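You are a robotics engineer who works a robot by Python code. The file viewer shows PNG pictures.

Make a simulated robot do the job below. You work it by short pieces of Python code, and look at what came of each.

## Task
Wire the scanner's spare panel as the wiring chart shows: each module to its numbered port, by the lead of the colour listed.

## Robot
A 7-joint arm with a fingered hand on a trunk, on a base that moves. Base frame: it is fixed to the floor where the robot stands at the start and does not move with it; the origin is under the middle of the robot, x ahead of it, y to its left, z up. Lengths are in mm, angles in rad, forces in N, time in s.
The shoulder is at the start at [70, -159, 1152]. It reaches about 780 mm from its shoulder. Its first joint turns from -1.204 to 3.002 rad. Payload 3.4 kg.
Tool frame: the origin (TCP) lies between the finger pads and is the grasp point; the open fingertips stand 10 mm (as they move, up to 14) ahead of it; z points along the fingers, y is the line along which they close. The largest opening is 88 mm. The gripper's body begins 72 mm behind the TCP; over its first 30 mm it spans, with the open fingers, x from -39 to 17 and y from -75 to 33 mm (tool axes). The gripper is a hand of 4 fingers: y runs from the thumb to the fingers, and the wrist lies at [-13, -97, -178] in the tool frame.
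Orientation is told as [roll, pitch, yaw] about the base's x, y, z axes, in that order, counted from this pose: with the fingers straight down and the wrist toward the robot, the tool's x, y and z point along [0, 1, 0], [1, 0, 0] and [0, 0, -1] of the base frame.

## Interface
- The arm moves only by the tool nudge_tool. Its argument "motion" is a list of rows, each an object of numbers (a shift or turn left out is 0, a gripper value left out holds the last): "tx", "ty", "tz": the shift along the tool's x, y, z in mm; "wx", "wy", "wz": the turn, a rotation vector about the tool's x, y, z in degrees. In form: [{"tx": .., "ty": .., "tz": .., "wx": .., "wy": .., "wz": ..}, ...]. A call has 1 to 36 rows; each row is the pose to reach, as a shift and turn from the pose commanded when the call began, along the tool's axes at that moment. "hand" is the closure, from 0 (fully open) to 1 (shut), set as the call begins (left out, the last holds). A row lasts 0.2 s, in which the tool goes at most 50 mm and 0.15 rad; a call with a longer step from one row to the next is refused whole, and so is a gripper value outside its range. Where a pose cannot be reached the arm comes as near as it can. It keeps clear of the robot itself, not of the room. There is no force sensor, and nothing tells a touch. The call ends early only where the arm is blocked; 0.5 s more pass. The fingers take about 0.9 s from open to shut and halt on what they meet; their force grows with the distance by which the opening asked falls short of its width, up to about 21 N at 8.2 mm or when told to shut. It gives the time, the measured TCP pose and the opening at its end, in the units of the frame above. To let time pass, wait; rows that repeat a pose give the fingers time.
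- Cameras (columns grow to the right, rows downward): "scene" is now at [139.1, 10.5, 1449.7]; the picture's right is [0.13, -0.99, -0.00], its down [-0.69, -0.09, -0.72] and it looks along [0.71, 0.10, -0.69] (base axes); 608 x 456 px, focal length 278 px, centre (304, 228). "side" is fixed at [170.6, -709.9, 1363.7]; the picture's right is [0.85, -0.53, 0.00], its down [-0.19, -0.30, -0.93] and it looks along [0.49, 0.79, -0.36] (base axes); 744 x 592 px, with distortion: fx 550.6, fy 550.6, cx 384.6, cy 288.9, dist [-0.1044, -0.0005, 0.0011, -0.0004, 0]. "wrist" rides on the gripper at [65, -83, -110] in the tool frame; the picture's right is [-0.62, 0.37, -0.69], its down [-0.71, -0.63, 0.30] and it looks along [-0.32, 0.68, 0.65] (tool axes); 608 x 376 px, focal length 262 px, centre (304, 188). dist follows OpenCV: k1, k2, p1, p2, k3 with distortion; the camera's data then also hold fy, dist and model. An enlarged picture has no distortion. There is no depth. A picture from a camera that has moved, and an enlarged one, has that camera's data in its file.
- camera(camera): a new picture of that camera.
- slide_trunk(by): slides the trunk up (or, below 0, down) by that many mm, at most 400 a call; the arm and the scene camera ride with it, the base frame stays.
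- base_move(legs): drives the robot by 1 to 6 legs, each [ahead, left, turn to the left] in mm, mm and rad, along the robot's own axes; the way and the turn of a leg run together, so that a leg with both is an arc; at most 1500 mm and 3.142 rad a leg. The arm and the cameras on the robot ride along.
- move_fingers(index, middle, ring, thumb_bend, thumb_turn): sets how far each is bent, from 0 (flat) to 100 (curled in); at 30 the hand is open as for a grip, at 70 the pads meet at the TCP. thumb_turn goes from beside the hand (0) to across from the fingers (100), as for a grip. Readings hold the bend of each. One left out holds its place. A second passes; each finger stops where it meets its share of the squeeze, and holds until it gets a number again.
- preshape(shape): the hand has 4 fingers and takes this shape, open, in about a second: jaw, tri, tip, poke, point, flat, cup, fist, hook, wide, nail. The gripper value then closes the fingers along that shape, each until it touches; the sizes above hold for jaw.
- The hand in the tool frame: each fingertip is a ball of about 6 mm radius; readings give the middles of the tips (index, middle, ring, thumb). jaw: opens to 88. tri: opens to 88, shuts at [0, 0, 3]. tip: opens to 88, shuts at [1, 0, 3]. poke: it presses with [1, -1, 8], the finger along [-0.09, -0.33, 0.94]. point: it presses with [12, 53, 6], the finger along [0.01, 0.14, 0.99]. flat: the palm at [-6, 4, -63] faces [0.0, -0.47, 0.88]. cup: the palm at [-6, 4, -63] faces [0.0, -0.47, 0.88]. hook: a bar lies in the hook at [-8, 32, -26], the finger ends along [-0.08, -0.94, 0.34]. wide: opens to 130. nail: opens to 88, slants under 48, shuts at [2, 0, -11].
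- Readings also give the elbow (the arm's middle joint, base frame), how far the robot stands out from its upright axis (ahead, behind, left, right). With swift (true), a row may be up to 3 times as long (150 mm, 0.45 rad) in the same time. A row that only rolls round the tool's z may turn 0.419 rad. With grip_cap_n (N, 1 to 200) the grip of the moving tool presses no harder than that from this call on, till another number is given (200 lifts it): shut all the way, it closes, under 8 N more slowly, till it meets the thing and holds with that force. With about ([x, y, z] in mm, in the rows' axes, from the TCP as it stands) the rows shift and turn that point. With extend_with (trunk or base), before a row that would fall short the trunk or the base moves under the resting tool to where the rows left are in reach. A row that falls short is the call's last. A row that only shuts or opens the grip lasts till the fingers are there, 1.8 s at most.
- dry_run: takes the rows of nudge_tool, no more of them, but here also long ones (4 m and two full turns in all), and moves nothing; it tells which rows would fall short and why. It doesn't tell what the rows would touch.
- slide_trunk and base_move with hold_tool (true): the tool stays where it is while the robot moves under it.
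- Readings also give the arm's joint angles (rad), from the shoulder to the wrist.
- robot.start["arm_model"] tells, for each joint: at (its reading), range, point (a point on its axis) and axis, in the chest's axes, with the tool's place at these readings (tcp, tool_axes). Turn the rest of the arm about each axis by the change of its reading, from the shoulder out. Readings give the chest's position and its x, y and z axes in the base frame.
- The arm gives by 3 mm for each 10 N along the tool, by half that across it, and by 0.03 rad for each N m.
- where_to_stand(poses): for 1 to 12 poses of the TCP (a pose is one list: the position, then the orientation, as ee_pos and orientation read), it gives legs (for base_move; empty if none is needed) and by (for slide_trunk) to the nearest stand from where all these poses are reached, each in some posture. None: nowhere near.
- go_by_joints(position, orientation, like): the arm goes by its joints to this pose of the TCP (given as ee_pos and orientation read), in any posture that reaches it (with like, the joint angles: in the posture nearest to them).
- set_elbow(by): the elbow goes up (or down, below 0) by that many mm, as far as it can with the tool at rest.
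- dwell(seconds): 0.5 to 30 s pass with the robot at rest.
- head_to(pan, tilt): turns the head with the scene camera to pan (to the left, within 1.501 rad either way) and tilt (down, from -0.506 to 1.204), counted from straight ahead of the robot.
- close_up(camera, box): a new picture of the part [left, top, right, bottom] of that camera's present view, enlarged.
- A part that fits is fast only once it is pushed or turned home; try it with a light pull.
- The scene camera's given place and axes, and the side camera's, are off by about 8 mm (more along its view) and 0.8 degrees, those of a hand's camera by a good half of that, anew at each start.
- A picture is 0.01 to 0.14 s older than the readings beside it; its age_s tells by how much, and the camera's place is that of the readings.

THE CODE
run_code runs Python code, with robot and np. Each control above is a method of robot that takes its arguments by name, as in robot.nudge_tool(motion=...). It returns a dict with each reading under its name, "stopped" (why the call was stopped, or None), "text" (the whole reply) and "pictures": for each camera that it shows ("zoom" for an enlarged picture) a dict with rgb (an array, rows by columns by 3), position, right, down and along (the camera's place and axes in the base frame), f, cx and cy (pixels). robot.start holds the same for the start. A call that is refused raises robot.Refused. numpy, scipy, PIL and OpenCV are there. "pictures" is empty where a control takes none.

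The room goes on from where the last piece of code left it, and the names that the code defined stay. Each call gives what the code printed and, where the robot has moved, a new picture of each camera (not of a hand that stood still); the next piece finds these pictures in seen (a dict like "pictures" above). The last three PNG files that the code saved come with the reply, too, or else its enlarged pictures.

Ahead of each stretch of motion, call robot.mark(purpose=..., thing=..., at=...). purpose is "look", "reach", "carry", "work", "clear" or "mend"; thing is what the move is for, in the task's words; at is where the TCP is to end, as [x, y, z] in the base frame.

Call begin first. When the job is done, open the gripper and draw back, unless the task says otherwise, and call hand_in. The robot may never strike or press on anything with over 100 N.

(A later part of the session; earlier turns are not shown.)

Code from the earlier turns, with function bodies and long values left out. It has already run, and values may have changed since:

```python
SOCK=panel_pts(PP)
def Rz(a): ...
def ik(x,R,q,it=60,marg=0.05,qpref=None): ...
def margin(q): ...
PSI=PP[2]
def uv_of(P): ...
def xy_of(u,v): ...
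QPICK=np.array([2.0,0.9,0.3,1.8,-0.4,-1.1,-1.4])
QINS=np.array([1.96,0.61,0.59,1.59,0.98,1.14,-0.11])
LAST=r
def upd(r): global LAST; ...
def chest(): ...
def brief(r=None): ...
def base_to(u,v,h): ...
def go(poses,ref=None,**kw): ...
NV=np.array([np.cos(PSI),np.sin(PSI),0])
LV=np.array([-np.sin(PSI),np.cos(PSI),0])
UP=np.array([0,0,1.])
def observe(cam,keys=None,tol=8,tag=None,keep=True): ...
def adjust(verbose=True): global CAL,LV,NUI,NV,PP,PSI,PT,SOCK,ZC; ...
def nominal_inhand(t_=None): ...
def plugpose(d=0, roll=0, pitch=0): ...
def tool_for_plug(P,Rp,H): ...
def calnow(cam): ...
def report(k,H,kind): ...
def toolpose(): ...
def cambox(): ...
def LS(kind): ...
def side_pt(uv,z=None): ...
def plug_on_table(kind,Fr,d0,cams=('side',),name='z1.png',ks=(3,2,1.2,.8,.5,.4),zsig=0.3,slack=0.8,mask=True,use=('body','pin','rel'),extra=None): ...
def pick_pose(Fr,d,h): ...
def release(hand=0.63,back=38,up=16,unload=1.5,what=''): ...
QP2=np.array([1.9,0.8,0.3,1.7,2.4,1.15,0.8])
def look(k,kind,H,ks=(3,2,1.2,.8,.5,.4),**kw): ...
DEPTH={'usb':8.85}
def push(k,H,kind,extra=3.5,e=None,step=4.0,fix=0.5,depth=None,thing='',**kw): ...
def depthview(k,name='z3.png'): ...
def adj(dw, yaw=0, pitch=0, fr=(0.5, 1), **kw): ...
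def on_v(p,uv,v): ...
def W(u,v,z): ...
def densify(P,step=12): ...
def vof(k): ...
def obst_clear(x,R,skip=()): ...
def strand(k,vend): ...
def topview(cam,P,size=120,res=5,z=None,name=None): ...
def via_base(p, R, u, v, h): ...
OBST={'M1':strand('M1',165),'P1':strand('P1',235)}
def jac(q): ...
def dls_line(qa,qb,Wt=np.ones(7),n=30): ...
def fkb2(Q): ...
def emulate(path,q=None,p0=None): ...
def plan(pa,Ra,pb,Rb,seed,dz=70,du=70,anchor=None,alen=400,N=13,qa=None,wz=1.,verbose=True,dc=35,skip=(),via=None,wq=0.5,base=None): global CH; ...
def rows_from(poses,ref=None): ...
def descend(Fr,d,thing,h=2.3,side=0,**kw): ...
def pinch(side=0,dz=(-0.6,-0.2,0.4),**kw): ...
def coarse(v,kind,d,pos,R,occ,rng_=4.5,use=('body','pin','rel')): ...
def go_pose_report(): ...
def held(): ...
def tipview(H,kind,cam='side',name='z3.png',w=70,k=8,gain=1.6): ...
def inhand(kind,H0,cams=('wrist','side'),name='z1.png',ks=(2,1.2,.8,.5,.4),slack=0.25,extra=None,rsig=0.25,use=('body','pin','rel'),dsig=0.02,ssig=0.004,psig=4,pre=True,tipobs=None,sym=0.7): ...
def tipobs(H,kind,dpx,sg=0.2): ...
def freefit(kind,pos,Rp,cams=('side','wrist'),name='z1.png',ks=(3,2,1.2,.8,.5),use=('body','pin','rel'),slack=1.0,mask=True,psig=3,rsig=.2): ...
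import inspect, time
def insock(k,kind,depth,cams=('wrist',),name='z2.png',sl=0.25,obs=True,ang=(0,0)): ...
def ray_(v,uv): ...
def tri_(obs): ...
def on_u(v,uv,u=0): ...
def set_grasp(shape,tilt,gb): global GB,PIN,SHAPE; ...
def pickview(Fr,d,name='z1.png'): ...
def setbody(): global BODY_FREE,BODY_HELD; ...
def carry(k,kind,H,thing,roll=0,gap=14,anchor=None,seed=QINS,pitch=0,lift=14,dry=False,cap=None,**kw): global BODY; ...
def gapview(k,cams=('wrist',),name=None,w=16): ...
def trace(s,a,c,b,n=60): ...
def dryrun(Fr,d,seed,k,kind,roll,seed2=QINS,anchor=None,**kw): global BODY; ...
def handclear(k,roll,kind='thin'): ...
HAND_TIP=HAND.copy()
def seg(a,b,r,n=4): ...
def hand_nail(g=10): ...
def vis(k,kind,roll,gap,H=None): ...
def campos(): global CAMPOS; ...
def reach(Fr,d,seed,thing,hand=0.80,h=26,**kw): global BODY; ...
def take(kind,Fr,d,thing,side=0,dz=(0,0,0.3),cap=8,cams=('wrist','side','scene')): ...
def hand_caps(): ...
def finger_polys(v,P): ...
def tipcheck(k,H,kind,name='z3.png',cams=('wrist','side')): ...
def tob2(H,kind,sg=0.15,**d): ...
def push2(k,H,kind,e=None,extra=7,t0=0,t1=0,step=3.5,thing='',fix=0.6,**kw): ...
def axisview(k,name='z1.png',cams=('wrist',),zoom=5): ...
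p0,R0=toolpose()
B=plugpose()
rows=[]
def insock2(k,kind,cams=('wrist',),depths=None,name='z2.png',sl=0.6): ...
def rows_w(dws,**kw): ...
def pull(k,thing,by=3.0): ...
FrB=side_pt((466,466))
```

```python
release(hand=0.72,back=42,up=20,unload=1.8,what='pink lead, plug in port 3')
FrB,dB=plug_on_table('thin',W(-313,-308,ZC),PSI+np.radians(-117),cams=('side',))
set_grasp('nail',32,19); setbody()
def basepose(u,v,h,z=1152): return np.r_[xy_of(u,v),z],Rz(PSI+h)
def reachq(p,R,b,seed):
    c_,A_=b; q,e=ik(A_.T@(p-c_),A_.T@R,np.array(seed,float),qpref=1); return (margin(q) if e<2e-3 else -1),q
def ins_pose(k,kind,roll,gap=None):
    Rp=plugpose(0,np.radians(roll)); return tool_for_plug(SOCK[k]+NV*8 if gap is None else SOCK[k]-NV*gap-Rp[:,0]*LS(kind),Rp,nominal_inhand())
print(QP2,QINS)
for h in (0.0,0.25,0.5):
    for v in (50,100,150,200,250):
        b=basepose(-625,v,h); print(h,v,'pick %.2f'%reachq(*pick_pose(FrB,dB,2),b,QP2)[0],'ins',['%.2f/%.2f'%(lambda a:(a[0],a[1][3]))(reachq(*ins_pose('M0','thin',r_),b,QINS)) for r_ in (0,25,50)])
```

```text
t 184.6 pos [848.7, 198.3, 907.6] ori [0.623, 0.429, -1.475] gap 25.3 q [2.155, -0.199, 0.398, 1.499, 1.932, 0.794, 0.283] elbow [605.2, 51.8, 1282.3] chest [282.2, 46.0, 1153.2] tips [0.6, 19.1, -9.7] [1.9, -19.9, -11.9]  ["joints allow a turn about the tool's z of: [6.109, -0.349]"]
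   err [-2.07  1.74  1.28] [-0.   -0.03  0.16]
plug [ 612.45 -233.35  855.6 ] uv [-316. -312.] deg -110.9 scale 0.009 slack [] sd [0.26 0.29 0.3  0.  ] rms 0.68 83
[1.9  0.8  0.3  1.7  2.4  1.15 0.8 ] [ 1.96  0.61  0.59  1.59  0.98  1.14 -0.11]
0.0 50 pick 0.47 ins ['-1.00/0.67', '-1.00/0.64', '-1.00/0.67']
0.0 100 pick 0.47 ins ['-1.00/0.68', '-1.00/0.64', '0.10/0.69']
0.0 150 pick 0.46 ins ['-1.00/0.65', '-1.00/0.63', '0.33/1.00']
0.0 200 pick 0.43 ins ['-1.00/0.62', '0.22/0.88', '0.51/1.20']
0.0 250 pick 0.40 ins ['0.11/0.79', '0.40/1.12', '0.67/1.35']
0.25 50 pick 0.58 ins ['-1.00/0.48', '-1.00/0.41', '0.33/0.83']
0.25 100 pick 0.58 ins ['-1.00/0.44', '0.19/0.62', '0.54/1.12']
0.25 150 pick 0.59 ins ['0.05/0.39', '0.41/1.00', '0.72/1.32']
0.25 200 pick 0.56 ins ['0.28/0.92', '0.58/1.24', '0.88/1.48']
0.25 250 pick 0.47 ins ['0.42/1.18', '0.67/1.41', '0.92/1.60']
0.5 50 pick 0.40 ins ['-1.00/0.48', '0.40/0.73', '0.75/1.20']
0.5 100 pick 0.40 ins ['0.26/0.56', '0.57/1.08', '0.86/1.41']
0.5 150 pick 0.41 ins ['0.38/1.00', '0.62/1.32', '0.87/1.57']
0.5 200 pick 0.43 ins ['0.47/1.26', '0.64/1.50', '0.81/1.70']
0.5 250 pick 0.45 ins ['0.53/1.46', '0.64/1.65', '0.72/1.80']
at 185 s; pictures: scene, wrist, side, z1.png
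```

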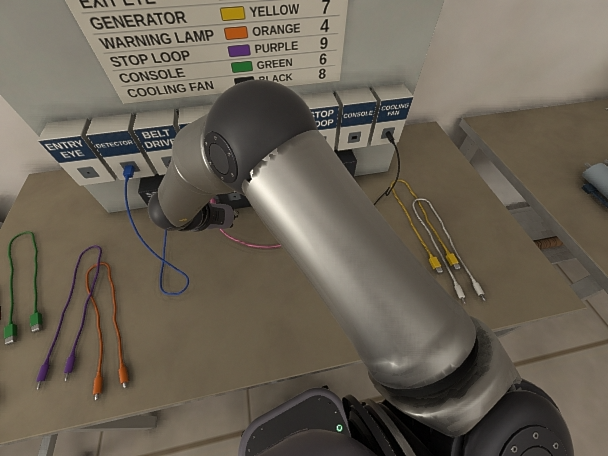

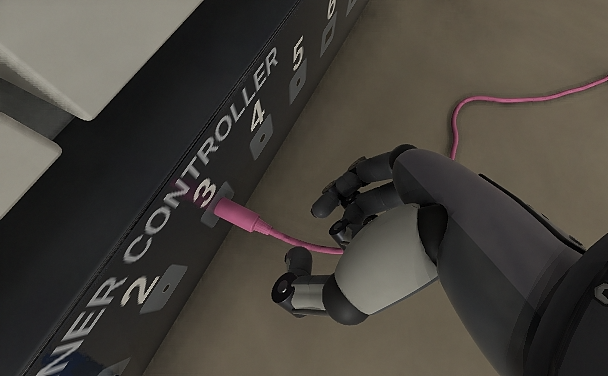

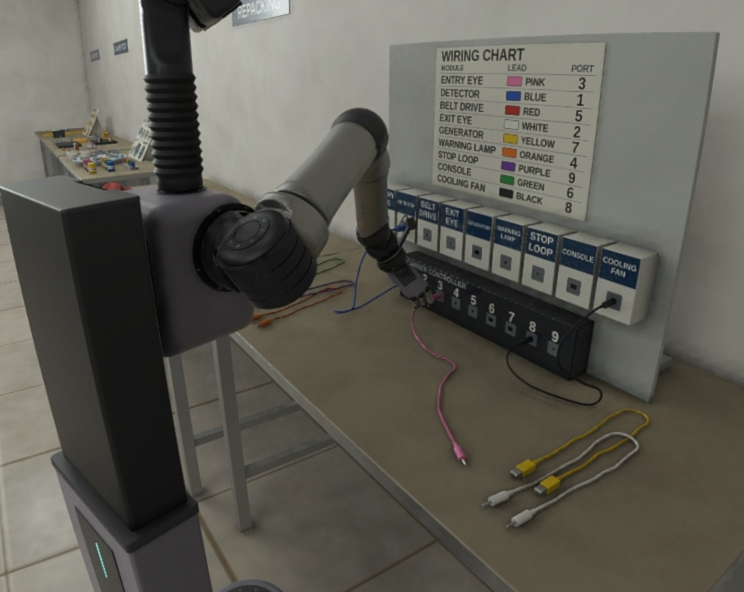

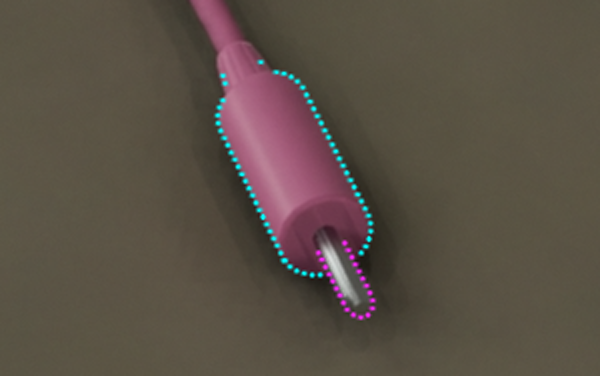

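```python
FrW1,dW1=plug_on_table('thin',side_pt((489,502)),np.radians(-178),cams=('side',),name='z1.png')
FrW2,dW2=plug_on_table('thin',side_pt((513,523)),np.radians(-178),cams=('side',),name='z2.png')
def armcaps(q,b):
    global CH
    CH=b; x,R,P,_=fkb2(np.array([q])); return P[0]
print(armcaps(LAST['joint angles'],chest()).round(),LAST['elbow'])
```

```text
plug [ 587.91 -320.47  855.61] uv [-346. -397.] deg -182.6 scale 0.009 slack [] sd [0.25 0.23 0.3  0.  ] rms 0.56 95
plug [ 587.97 -364.49  855.61] uv [-349. -441.] deg -178.8 scale 0.009 slack [] sd [0.25 0.21 0.3  0.  ] rms 0.55 93
[[ 376.  -19. 1153.]
 [ 397.  -83. 1154.]
 [ 457.  -46. 1199.]
 [ 607.   54. 1281.]
 [ 660.  115. 1226.]
 [ 731.  219. 1073.]
 [ 758.  206. 1027.]] [605.2, 51.8, 1282.3]
at 185 s; pictures: z1.png, z2.png
```

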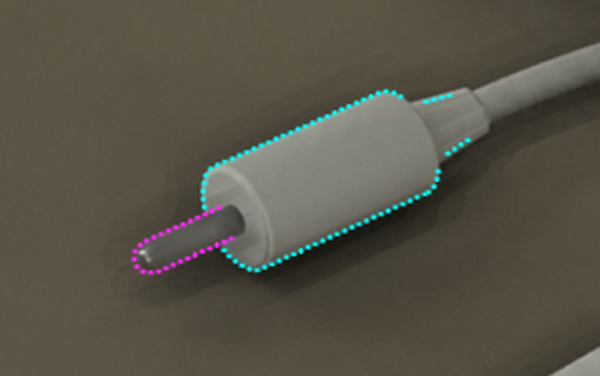

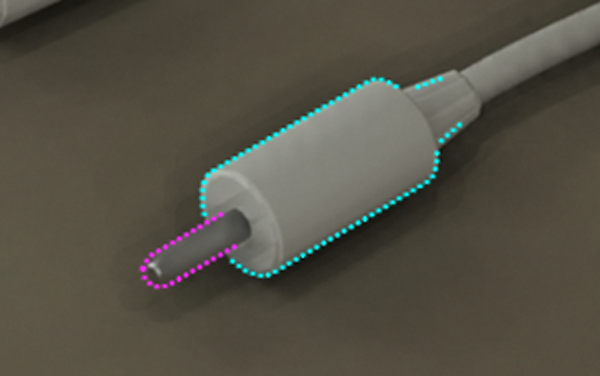

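```python
c_now,A_now=chest(); campos(); SC_REL=A_now.T@(CAMPOS['scene']-c_now); print(SC_REL)
def vis2(k,kind,roll,b,gap=3,seed=QINS):
    H_=nominal_inhand(); Rp=plugpose(0,np.radians(roll)); tip=SOCK[k]-NV*gap; p2,R2=tool_for_plug(tip-Rp[:,0]*LS(kind),Rp,H_)
    m,q=reachq(p2,R2,b,seed); P=armcaps(q,b); Hd=hand_nail(10) if SHAPE=='nail' else HAND_TIP
    S_=np.r_[np.c_[p2+Hd[:,:3]@R2.T,Hd[:,3]],np.array(seg(P[1],P[3],55,8)+seg(P[3],P[5],45,8)+seg(P[5],p2+R2@np.array([-13,-97,-178]),45,3))]; out=[]
    for o in (CAMPOS['side'],b[0]+b[1]@SC_REL):
        d=(o-tip)/np.linalg.norm(o-tip); s=np.maximum((S_[:,:3]-tip)@d,0); out.append(int((np.linalg.norm(S_[:,:3]-tip-s[:,None]*d,axis=1)-S_[:,3]).min().round()))
    m2,q2=reachq(*ins_pose(k,kind,roll),b,seed)
    return '%.2f/%.1f s%d c%d'%(min(m,m2),q2[3],out[0],out[1])
for h in (0.25,0.4,0.55):
    for v in (-16,30,80,130,180):
        b=basepose(-625,v,h)
        print(h,v,'B %.2f W1 %.2f'%(reachq(*pick_pose(FrB,dB,2),b,QP2)[0],reachq(*pick_pose(FrW1,dW1,2),b,QPICK)[0]),'M0',[vis2('M0','thin',r_,b) for r_ in (0,25,50)],'P2',[vis2('P2','thin',r_,b) for r_ in (45,60)])
for roll in (0,15,25,35,50): print('M0',roll,[float(x) for x in handclear('M0',roll)])
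OBST['P3']=densify([SOCK['P3'],SOCK['P3']-NV*40,W(-90,125,885),W(-150,150,860)])
for roll in (20,35,45,55,65,80): print('P2',roll,[float(x) for x in handclear('P2',roll)])
```

```text
[127.481 -40.808 271.348]
0.25 -16 B 0.53 W1 0.60 M0 ['-1.00/0.5 s8 c-17', '-1.00/0.5 s8 c-29', '-1.00/0.4 s8 c-31'] P2 ['0.60/1.2 s2 c-30', '0.74/1.3 s6 c-31']
0.25 30 B 0.56 W1 0.48 M0 ['-1.00/0.5 s8 c-5', '-1.00/0.4 s8 c-24', '0.22/0.6 s8 c-24'] P2 ['0.74/1.4 s2 c-38', '0.88/1.5 s6 c-20']
0.25 80 B 0.59 W1 0.23 M0 ['-1.00/0.4 s8 c-3', '-1.00/0.4 s8 c-38', '0.47/1.0 s8 c-19'] P2 ['0.89/1.5 s2 c-40', '0.82/1.6 s6 c-11']
0.25 130 B 0.58 W1 -1.00 M0 ['-1.00/0.4 s8 c-6', '0.34/0.9 s8 c-21', '0.65/1.2 s8 c-28'] P2 ['0.79/1.6 s2 c-30', '0.75/1.6 s6 c-1']
0.25 180 B 0.58 W1 -1.00 M0 ['0.21/0.8 s8 c-39', '0.52/1.2 s8 c-15', '0.81/1.4 s8 c-28'] P2 ['0.72/1.7 s2 c-19', '0.70/1.7 s6 c1']
0.4 -16 B 0.48 W1 0.58 M0 ['-1.00/0.4 s8 c0', '-1.00/0.3 s8 c-9', '0.25/0.5 s8 c-24'] P2 ['0.81/1.4 s2 c-33', '0.91/1.5 s6 c-25']
0.4 30 B 0.45 W1 0.44 M0 ['-1.00/0.3 s8 c-3', '-1.00/0.5 s8 c-25', '0.51/1.0 s8 c-14'] P2 ['0.89/1.5 s2 c-41', '0.80/1.6 s6 c-17']
0.4 80 B 0.45 W1 0.21 M0 ['-1.00/0.2 s8 c-3', '0.37/0.8 s8 c-20', '0.70/1.2 s8 c-22'] P2 ['0.77/1.6 s2 c-36', '0.70/1.7 s6 c-6']
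0.4 130 B 0.46 W1 -1.00 M0 ['0.23/0.6 s8 c-38', '0.56/1.1 s8 c-11', '0.87/1.4 s8 c-30'] P2 ['0.68/1.7 s2 c-25', '0.64/1.8 s6 c0']
0.4 180 B 0.48 W1 -1.00 M0 ['0.39/1.0 s8 c-23', '0.62/1.3 s8 c-18', '0.83/1.6 s8 c-28'] P2 ['0.62/1.8 s2 c-15', '0.61/1.8 s6 c0']
0.55 -16 B 0.38 W1 0.45 M0 ['-1.00/0.2 s8 c-19', '-1.00/0.5 s8 c-18', '0.57/0.9 s8 c-13'] P2 ['0.89/1.5 s2 c-37', '0.79/1.6 s6 c-22']
0.55 30 B 0.38 W1 0.37 M0 ['-1.00/0.5 s8 c-7', '0.39/0.6 s8 c-27', '0.75/1.2 s8 c-17'] P2 ['0.76/1.6 s2 c-42', '0.69/1.7 s6 c-13']
0.55 80 B 0.38 W1 0.12 M0 ['0.23/0.4 s8 c-27', '0.55/1.0 s8 c-7', '0.84/1.4 s8 c-26'] P2 ['0.66/1.7 s2 c-32', '0.60/1.8 s6 c-3']
0.55 130 B 0.38 W1 -1.00 M0 ['0.36/0.9 s8 c-25', '0.60/1.3 s8 c-14', '0.84/1.6 s8 c-28'] P2 ['0.58/1.8 s2 c-21', '0.55/1.9 s6 c1']
0.55 180 B 0.39 W1 -1.00 M0 ['0.45/1.2 s8 c-10', '0.62/1.5 s8 c-20', '0.71/1.7 s8 c-26'] P2 ['0.53/1.9 s2 c-10', '0.53/1.9 s6 c0']
M0 0 [30.0, 33.0, 38.0]
M0 15 [22.0, 24.0, 29.0]
M0 25 [20.0, 22.0, 25.0]
M0 35 [22.0, 23.0, 26.0]
M0 50 [21.0, 25.0, 29.0]
P2 20 [-8.0, -8.0, -0.0]
P2 35 [-2.0, -4.0, -6.0]
P2 45 [-2.0, -10.0, -2.0]
P2 55 [-4.0, -5.0, -3.0]
P2 65 [-5.0, -4.0, -1.0]
P2 80 [-10.0, -6.0, -9.0]
at 185 s; pictures: none, as the robot has not moved
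```

```python
OBST['P3']=densify([SOCK['P3'],SOCK['P3']-NV*40,W(-85,95,885),W(-125,40,856)])
if reach(FrB,dB,QP2,'pink lead, second plug',hand=0.76,verbose=1):
    FrB,dB=plug_on_table('thin',FrB,dB,cams=('side','wrist'),name='z2.png')
    descend(FrB,dB,'pink lead, second plug',h=1.5,side=0)
    pickview(FrB,dB)
```

```text
rows 18 cost 5.8 q end [ 2.28  0.54 -0.24  1.88  2.62  1.14  0.78] emulated [ 2.28  0.54 -0.24  1.88  2.62  1.14  0.78] min margin 0.19 min clear z 24 u 53 lead 22
   0 [-64.  97.] 909.0 dir [1.   0.04 0.06] clear z 51 u 53 lead 22 
   3 [-126.   31.] 934.0 dir [ 0.95 -0.3   0.02] clear z 77 u 95 lead 77 
   6 [-174.  -59.] 946.0 dir [ 0.76 -0.64 -0.04] clear z 92 u 114 lead 129 
   9 [-221. -152.] 951.0 dir [ 0.45 -0.89 -0.06] clear z 101 u 133 lead 127 
   12 [-269. -238.] 945.0 dir [ 0.08 -1.   -0.02] clear z 97 u 133 lead 122 
   15 [-306. -294.] 895.0 dir [-0.27 -0.96  0.01] clear z 48 u 128 lead 67 
   17 [-310. -299.] 871.0 dir [-0.36 -0.93  0.  ] clear z 24 u 128 lead 49 
t 189.5 pos [618.8, -215.7, 873.1] ori [0.556, -0.002, 2.771] gap 20.5 q [2.316, 0.632, -0.18, 1.895, 2.525, 1.204, 0.885] elbow [623.8, -189.1, 1283.2] chest [282.6, 44.1, 1150.7] tips [1.2, 16.4, -10.2] [1.8, -17.9, -10.3]  ["joints allow a turn about the tool's z of: [2.094, -2.618]"]
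   err [1.13 4.01 1.75] [ 0.18  0.06 -0.3 ]
plug [ 612.36 -233.4   855.58] uv [-316. -312.] deg -110.9 scale 0.006 slack [-0.78  0.42] sd [0.23 0.25 0.26 0.  ] rms 0.78 151
t 190.8 pos [618.8, -217.2, 848.5] ori [0.555, 0.005, 2.778] gap 20.5 q [2.22, 0.644, -0.145, 1.855, 2.506, 1.154, 0.89] elbow [632.5, -190.0, 1262.3] chest [282.6, 44.1, 1150.7] tips [1.2, 16.4, -10.2] [1.8, -17.9, -10.3]  ["joints allow a turn about the tool's z of: [2.094, -2.793]"]
   err [1.23 2.55 1.65] [ 0.09 -0.34  0.04]
   cam err [-0.98  1.4   1.43]
index,thumb in plug [-20.  -17.7   1.8] [-19.6  16.6   2.4]
at 191 s; pictures: scene, wrist, side, z2.png, z1.png
```

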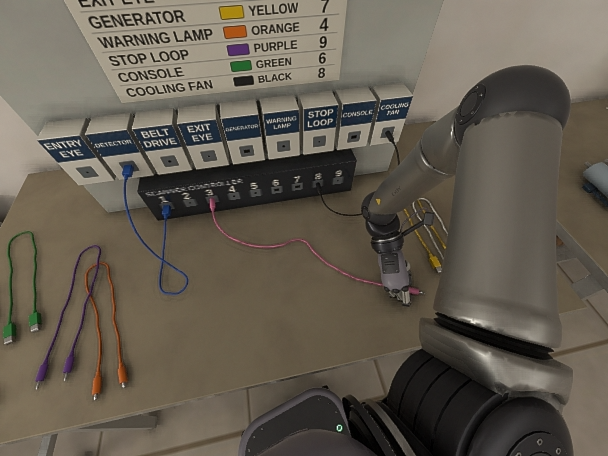

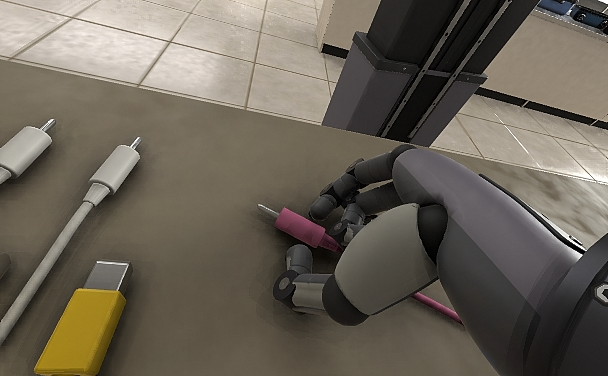

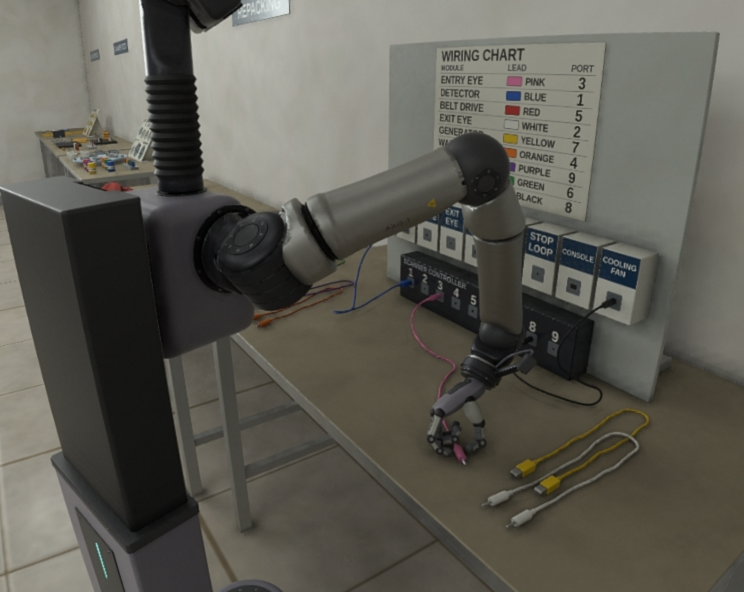

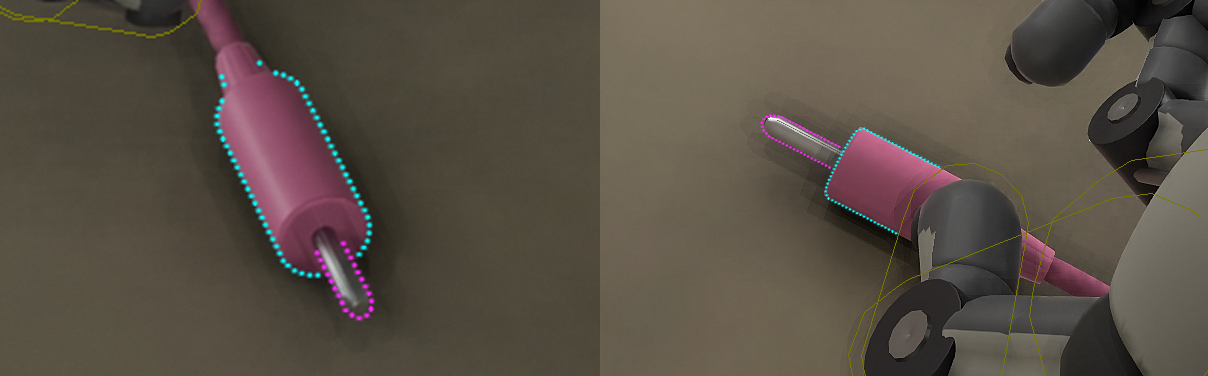

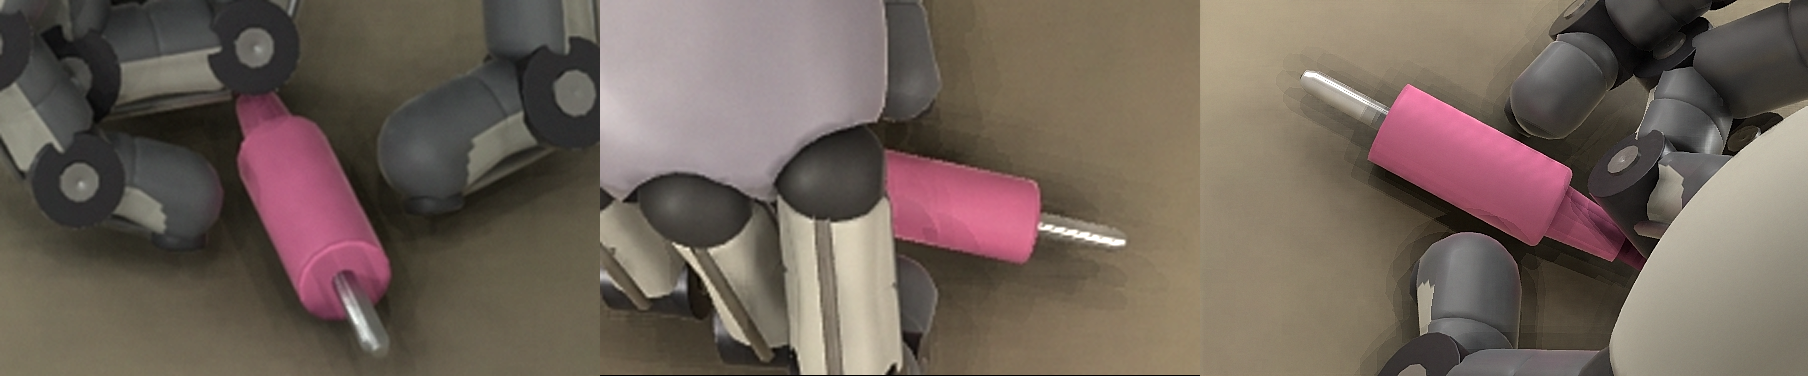

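```python
H=take('thin',FrB,dB,'pink lead, second plug',side=0.5,dz=(-0.3,-0.3,0))
del OBST['P3']
if held() and abs(H[0][1]+1.5)<3.5:
    p0,R0=toolpose(); p1=p0+UP*85+LV*30+NV*10
    robot.mark(purpose='carry',thing='pink lead, plug to ENTRY EYE',at=p1.tolist())
    go([(p0+UP*z_+(LV*30+NV*10)*f,R0) for z_,f in ((4,0),(14,0),(38,.2),(66,.6),(85,1))],ref=(p0,R0))
    c,A=chest(); T=Rz(PSI+0.42-np.arctan2(A[1,0],A[0,0])); robot.mark(purpose='carry',thing='pink lead, plug to ENTRY EYE',at=(np.r_[xy_of(-625,45),c[2]]+T@(p1-c)).tolist())
    base_to(-625,45,0.42)
    carry('M0','thin',H,'',roll=50,gap=16,anchor='P3',alen=420,dry=True)
```

```text
t 192.8 pos [619.3, -217.3, 848.1] ori [0.555, 0.005, 2.778] gap 4.7 q [2.218, 0.644, -0.145, 1.854, 2.506, 1.154, 0.89] elbow [631.3, -186.8, 1262.1] chest [282.6, 44.1, 1150.7] tips [2.9, 5.9, -10.3] [1.8, -12.5, -12.0]  ["joints allow a turn about the tool's z of: [2.269, -2.793]"]
   err [ 2.1   1.2  -0.06] [-0.   -0.02  0.01]
inhand [16.79 -5.31  1.14] roll,pitch,yaw [-0.3 -0.3  4.6] index,thumb in plug [-18.7  -9.8   2.4] [-19.    8.7   3.3] slack [ 0.64  0.14 -0.81 -0.  ] sd [0.08 0.1  0.14] [0.6 0.2 0.1] rms 0.86 226 dims [26.08  5.94 13.83  1.68]
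at 193 s; pictures: scene, wrist, side, z3.png
```

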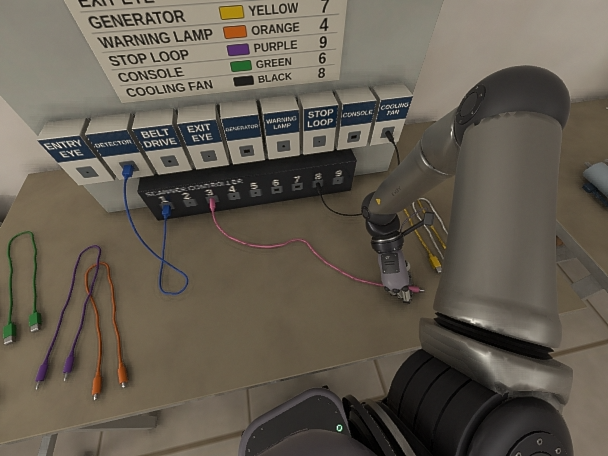

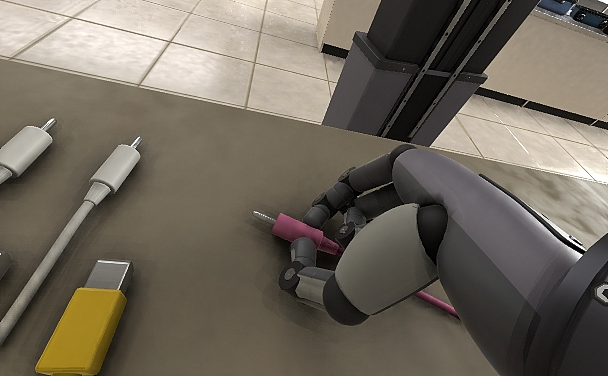

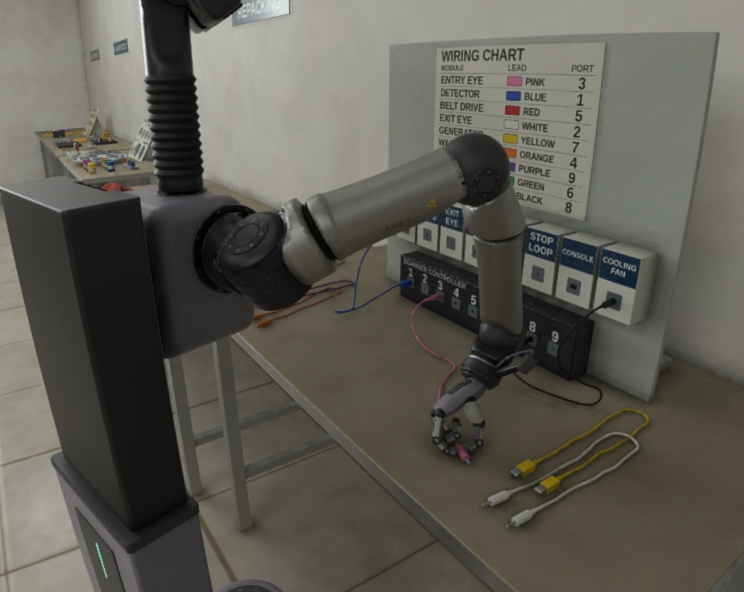

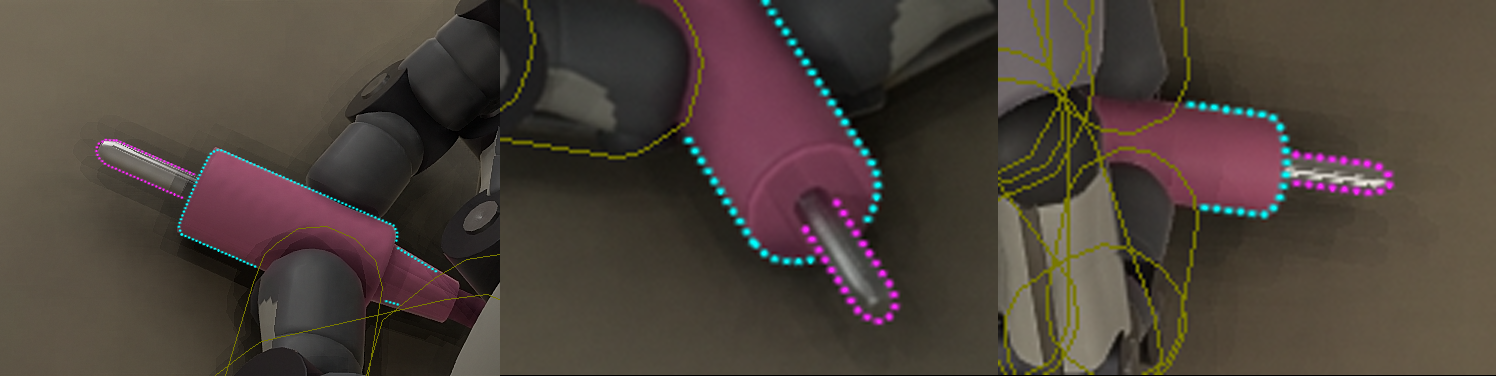

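```python
def lift_and_drive(u,v,h,thing,dw=(10,30,85)):
    p0,R0=toolpose(); dh=NV*dw[0]+LV*dw[1]; p1=p0+UP*dw[2]+dh
    robot.mark(purpose='carry',thing=thing,at=p1.tolist())
    go([(p0+UP*z_*dw[2]/85+dh*f,R0) for z_,f in ((4,0),(14,0),(38,.2),(66,.6),(85,1))],ref=(p0,R0))
    c,A=chest(); T=Rz(PSI+h-np.arctan2(A[1,0],A[0,0])); robot.mark(purpose='carry',thing=thing,at=(np.r_[xy_of(u,v),c[2]]+T@(p1-c)).tolist())
    base_to(u,v,h)
lift_and_drive(-625,45,0.42,'pink lead, plug to ENTRY EYE')
carry('M0','thin',H,'',roll=50,gap=16,anchor='P3',alen=420,dry=True,lift=0)
def armclear(path_q):
    from scipy.spatial import cKDTree
    tree=cKDTree(np.concatenate(list(OBST.values()))); out=[]; ou=[]
    for q in path_q:
        P=armcaps(q,chest()); S_=np.array(seg(P[1],P[3],55,8)+seg(P[3],P[5],45,8)+seg(P[5],P[6],48,2)); out.append((tree.query(S_[:,:3])[0]-S_[:,3]).min()); ou.append(min(-uv_of(x)[0]-x[3]+(52 if x[2]-x[3]>1114 else 0) for x in S_))
    print('arm clear of leads',np.round(out[::3]),'min %.0f'%min(out),'of panel min %.0f'%min(ou))
armclear(plan.em)
```

```text
t 194.4 pos [628.9, -187.2, 932.5] ori [0.561, 0.004, 2.781] gap 5.2 q [2.492, 0.565, -0.152, 1.955, 2.585, 1.339, 0.922] elbow [600.7, -180.2, 1319.3] chest [282.5, 44.2, 1150.6] tips [2.9, 5.9, -10.3] [0.8, -13.4, -10.7]  ["joints allow a turn about the tool's z of: [1.92, -2.443]"]
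   err [ 3.78  0.76 -0.47] [-0.31  0.15  0.17]
base [-624.234   46.451] 0.4189968736627437 [281.4, 107.0, 0.485] [451.0, 259.0, 264.0, 398.0]
t 195.8 pos [661.5, -64.7, 934.2] ori [0.56, 0.001, 2.953] gap 5.2 q [2.491, 0.565, -0.152, 1.955, 2.587, 1.34, 0.922] elbow [635.1, -62.4, 1320.9] chest [282.4, 105.2, 1149.7] tips [4.0, 7.0, -9.9] [0.8, -13.4, -10.7]  
rows 33 cost 113.5 q end [2.11 0.11 0.83 1.23 1.97 1.   0.24] emulated [2.11 0.11 0.83 1.23 1.98 1.   0.24] min margin 0.21 min clear z 69 u 15 lead -5
   0 [-256. -148.] 932.0 dir [-0.15 -0.99 -0.01] clear z 84 u 90 lead 128 cable 336
   5 [-205. -169.] 924.0 dir [ 0.47 -0.88 -0.08] clear z 74 u 110 lead 92 cable 323
   10 [-145. -168.] 920.0 dir [ 0.93 -0.37 -0.08] clear z 70 u 85 lead 57 cable 296
   15 [-105.  -62.] 924.0 dir [ 0.94  0.32 -0.07] clear z 73 u 75 lead 75 cable 184
   20 [-84. 154.] 919.0 dir [0.73 0.68 0.01] clear z 70 u 58 lead 27 cable 67
   25 [-118.  349.] 947.0 dir [0.83 0.53 0.16] clear z 90 u 91 lead 59 cable 258
   30 [-60. 336.] 1014.0 dir [ 1.    0.07 -0.02] clear z 144 u 29 lead 36 cable 256
   32 [-45. 323.] 1023.0 dir [ 1.    0.02 -0.06] clear z 151 u 15 lead 25 cable 248
NOT MOVED 33 every row is in reach
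fingertips at the last pose, as now bent (base frame): [[844.0, 405.0, 1026.0], [818.0, 391.0, 1050.0], [803.0, 394.0, 1051.0], [842.0, 418.0, 1040.0]]
arm clear of leads [152. 160. 160. 154. 153. 183. 124.  40.  85. 121.  97.] min 38 of panel min 73
at 196 s; pictures: scene, wrist, side
```

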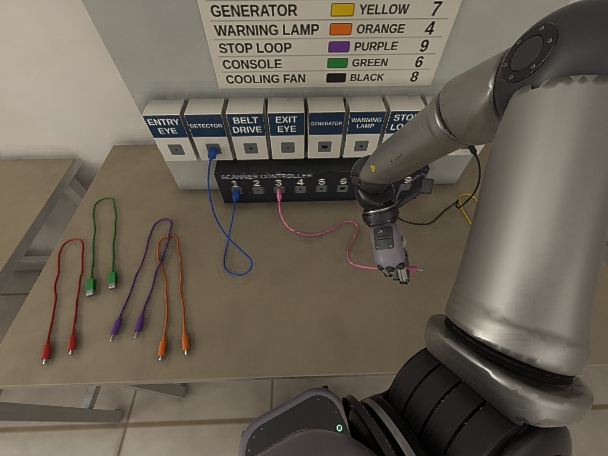

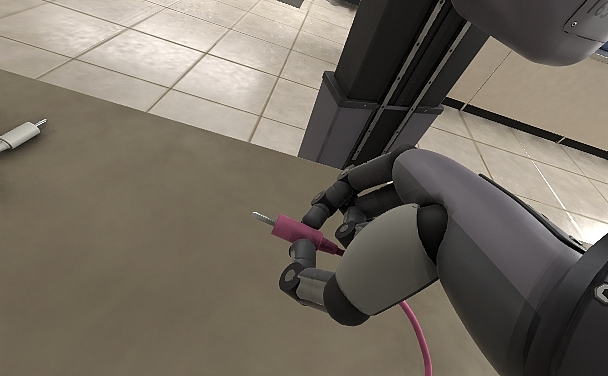

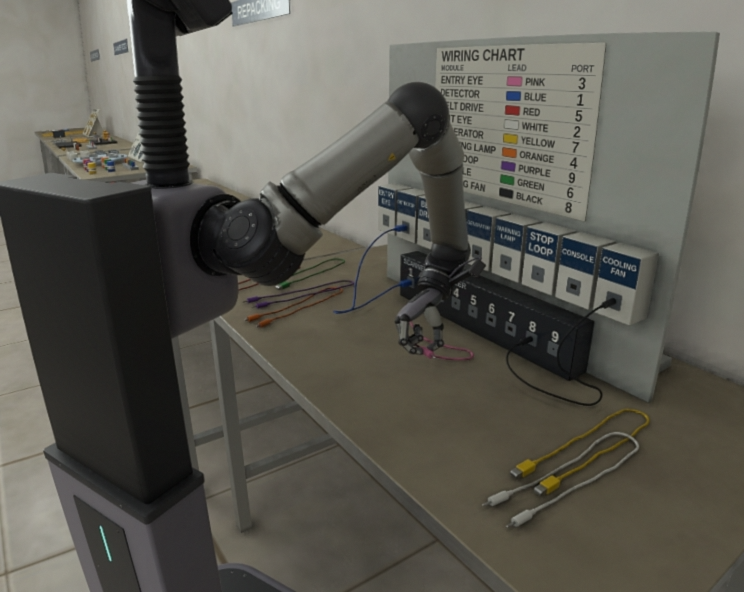

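```python
carry('M0','thin',H,'',roll=50,gap=16,anchor='P3',alen=420,dry=True,lift=0,via=[(0.45,W(-215,40,1010),0.15),(0.68,W(-170,220,1055),0.3)])
armclear(plan.em); print(plan.clear[2].round())
```

```text
rows 35 cost 166.2 q end [2.09 0.12 0.87 1.24 1.94 1.02 0.25] emulated [2.09 0.12 0.86 1.23 1.94 1.01 0.24] min margin 0.22 min clear z 68 u 15 lead -7
   0 [-258. -143.] 934.0 dir [-0.16 -0.99 -0.01] clear z 86 u 90 lead 131 cable 334
   5 [-240.  -86.] 965.0 dir [ 0.44 -0.87 -0.21] clear z 111 u 115 lead 178 cable 286
   10 [-219.   17.] 1002.0 dir [ 0.88 -0.36 -0.3 ] clear z 146 u 130 lead 174 cable 225
   15 [-202.  160.] 1049.0 dir [ 0.97  0.23 -0.11] clear z 183 u 160 lead 119 cable 226
   20 [-128.  171.] 1003.0 dir [0.85 0.52 0.08] clear z 135 u 98 lead 53 cable 150
   25 [-87. 243.] 919.0 dir [0.78 0.62 0.08] clear z 68 u 61 lead -7 cable 145
   30 [-92. 355.] 985.0 dir [0.97 0.23 0.07] clear z 119 u 62 lead 56 cable 266
   34 [-45. 323.] 1023.0 dir [ 1.    0.02 -0.06] clear z 151 u 15 lead 25 cable 248
NOT MOVED 35 every row is in reach
fingertips at the last pose, as now bent (base frame): [[844.0, 405.0, 1026.0], [818.0, 391.0, 1050.0], [803.0, 394.0, 1051.0], [842.0, 418.0, 1040.0]]
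arm clear of leads [156. 202. 199. 200. 208. 212. 183. 122.  37.  88. 109.  93.] min 36 of panel min 73
[131. 134. 142. 152. 164. 178. 194. 197. 198. 189. 174. 159. 146. 137. 129. 119. 107.  94.  70.  54.  53.  44.  35.  24.  -4.  -7.   0.  36.  56.  61.  56.
  44.  34.  28.  25.]
at 196 s; pictures: scene, wrist, side
```

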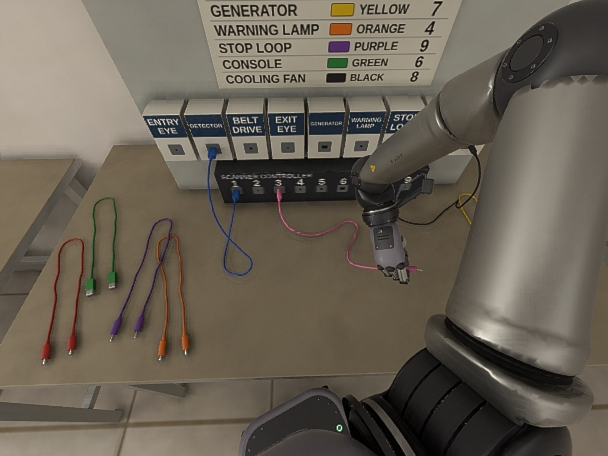

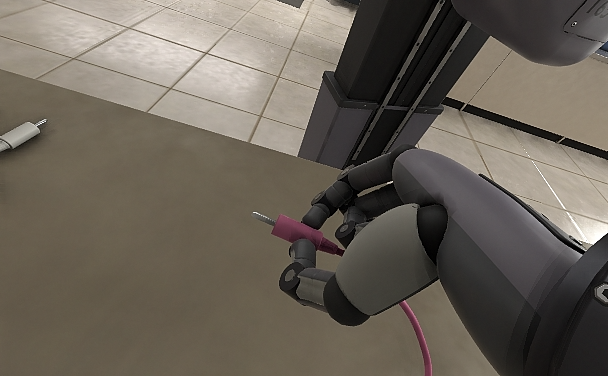

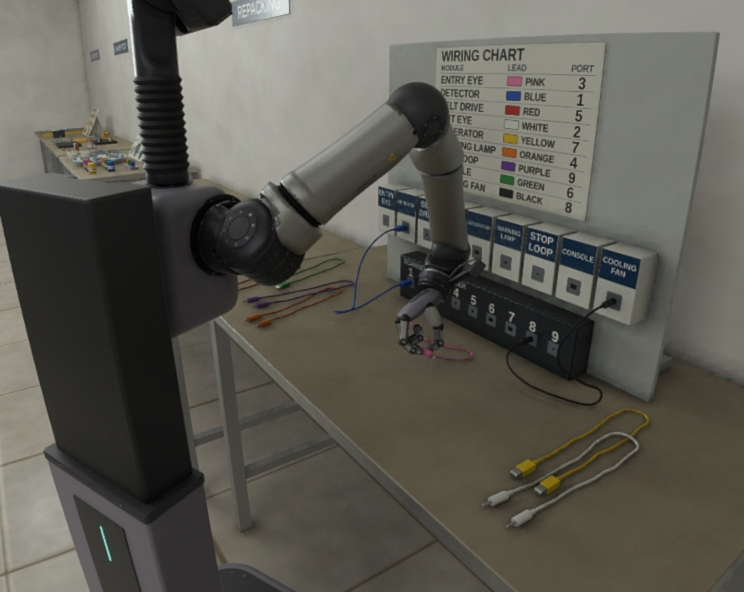

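```python
src=inspect.getsource(plan)
src=src.replace("def rs(v,wn):","def rs(v,wn,wo=1,wv=1):").replace("np.maximum(cmin-c,0).ravel()*.1,","np.maximum(cmin-c,0).ravel()*.1*wo,").replace("r.append((x[int(s_*40)]-P_)*w_)","r.append((x[int(s_*40)]-P_)*w_*wv)")
src=src.replace("s=least_squares(rs,v0,max_nfev=12,args=(15,)); s=least_squares(rs,s.x,max_nfev=30,args=(120,))","s=least_squares(rs,v0,max_nfev=12,args=(15,0 if via else 1,1)); s=least_squares(rs,s.x,max_nfev=6,args=(60,1,.5)) if via else s; s=least_squares(rs,s.x,max_nfev=30,args=(120,1,.04))")
PLAN_SRC=src; exec(src)
carry('M0','thin',H,'',roll=50,gap=16,anchor='P3',alen=420,dry=True,lift=0,dc=40,via=[(0.45,W(-215,40,1010),0.15),(0.7,W(-170,220,1060),0.3),(0.85,W(-120,310,1055),0.3)])
armclear(plan.em); print(plan.clear[2].round())
```

```text
rows 17 cost 6.0 q end [2.19 0.02 0.66 1.23 2.19 0.89 0.16] emulated [2.19 0.02 0.66 1.23 2.19 0.89 0.17] min margin 0.28 min clear z 87 u 15 lead 25
   0 [-255. -137.] 935.0 dir [-0.16 -0.99 -0.01] clear z 87 u 89 lead 132 cable 328
   2 [-235.  -76.] 952.0 dir [ 0.04 -0.99 -0.11] clear z 101 u 96 lead 165 cable 273
   4 [-212.   -0.] 973.0 dir [ 0.28 -0.94 -0.2 ] clear z 120 u 111 lead 156 cable 216
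   6 [-191.   79.] 995.0 dir [ 0.5  -0.83 -0.27] clear z 140 u 110 lead 121 cable 181
   8 [-169.  159.] 1014.0 dir [ 0.68 -0.67 -0.3 ] clear z 156 u 103 lead 72 cable 181
   10 [-143.  238.] 1029.0 dir [ 0.83 -0.47 -0.29] clear z 165 u 90 lead 50 cable 210
   12 [-104.  304.] 1032.0 dir [ 0.94 -0.25 -0.23] clear z 163 u 61 lead 42 cable 246
   14 [-60. 325.] 1026.0 dir [ 0.99 -0.05 -0.11] clear z 154 u 27 lead 32 cable 252
   16 [-45. 323.] 1023.0 dir [ 1.    0.02 -0.06] clear z 151 u 15 lead 25 cable 248
NOT MOVED 17 every row is in reach
fingertips at the last pose, as now bent (base frame): [[844.0, 405.0, 1026.0], [818.0, 391.0, 1050.0], [803.0, 394.0, 1051.0], [842.0, 418.0, 1040.0]]
arm clear of leads [160. 175. 136. 137. 129.  95.] min 92 of panel min 73
[132. 141. 165. 174. 156. 143. 121.  94.  72.  57.  50.  45.  42.  38.  32.  27.  25.]
at 196 s; pictures: scene, wrist, side
```

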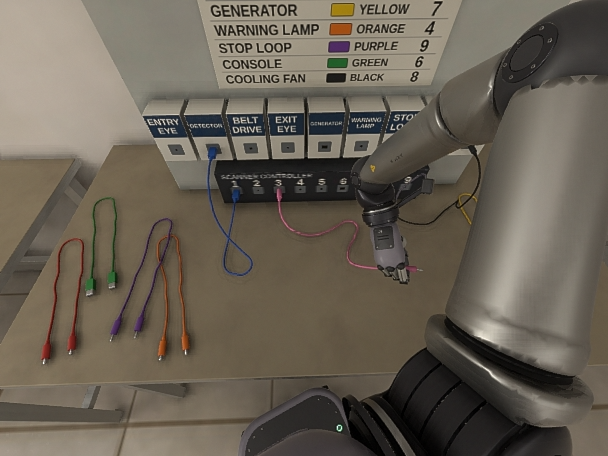

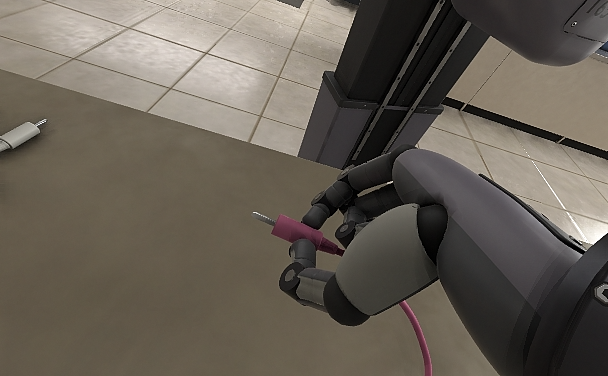

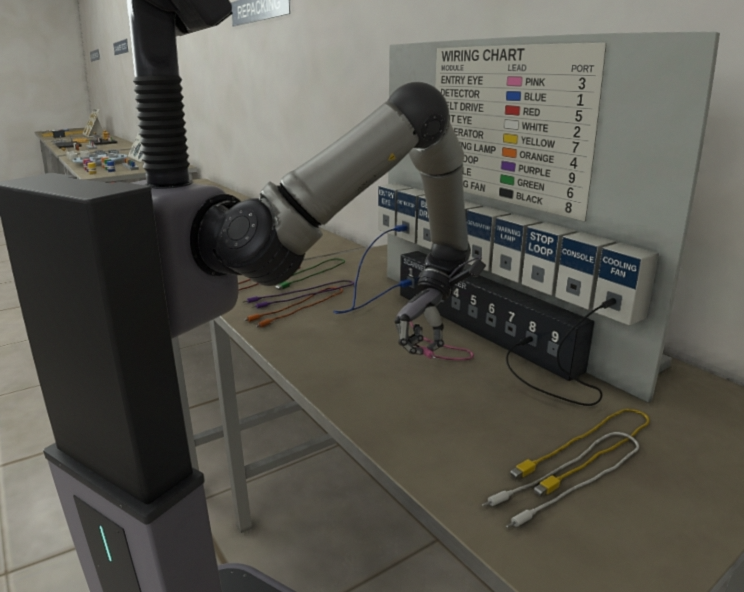

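```python
def run(path,purpose,thing,**kw):
    p0,R0=toolpose(); robot.mark(purpose=purpose,thing=thing,at=path[-1][0].tolist()); go(path,ref=(p0,R0),**kw)
run(carry.path,'carry','pink lead, plug to ENTRY EYE')
g=observe('wrist',tol=5)
if g: adjust(False)
H=inhand('thin',H,cams=('wrist',),ks=(3,2,1.2,.8,.5,.4)); report('M0',H,'thin'); tipcheck('M0',H,'thin')
```

```text
t 200.4 pos [845.8, 417.3, 1024.2] ori [0.462, 0.873, -1.635] gap 5.0 q [2.162, 0.045, 0.712, 1.22, 2.121, 0.93, 0.185] elbow [629.6, 115.1, 1287.8] chest [282.6, 105.5, 1149.3] tips [3.0, 5.6, -9.6] [1.0, -12.7, -12.9]  ["joints allow a turn about the tool's z of: [5.411, -1.047]"]
   err [ 2.73 -0.55  1.37] [-0.04 -0.13 -0.31]
wrist200.4 saw ['M0', 'M1']
inhand [17.42 -5.21  0.42] roll,pitch,yaw [-0.2 -4.1  3.2] index,thumb in plug [-18.   -9.8   2.1] [-20.3   8.6   4.1] slack [] sd [0.24 0.41 0.58] [0.6 1.4 0.9] rms 0.42 95 dims [26.08  5.93 13.84  1.72]
tip from socket (in,left,up) [-13.42  -3.61   0.68] face [-27.23  -2.58   0.33] yaw left -4.3 pitch up 1.5 roll 49.9
at 200 s; pictures: scene, wrist, side, z1.png, z3.png
```

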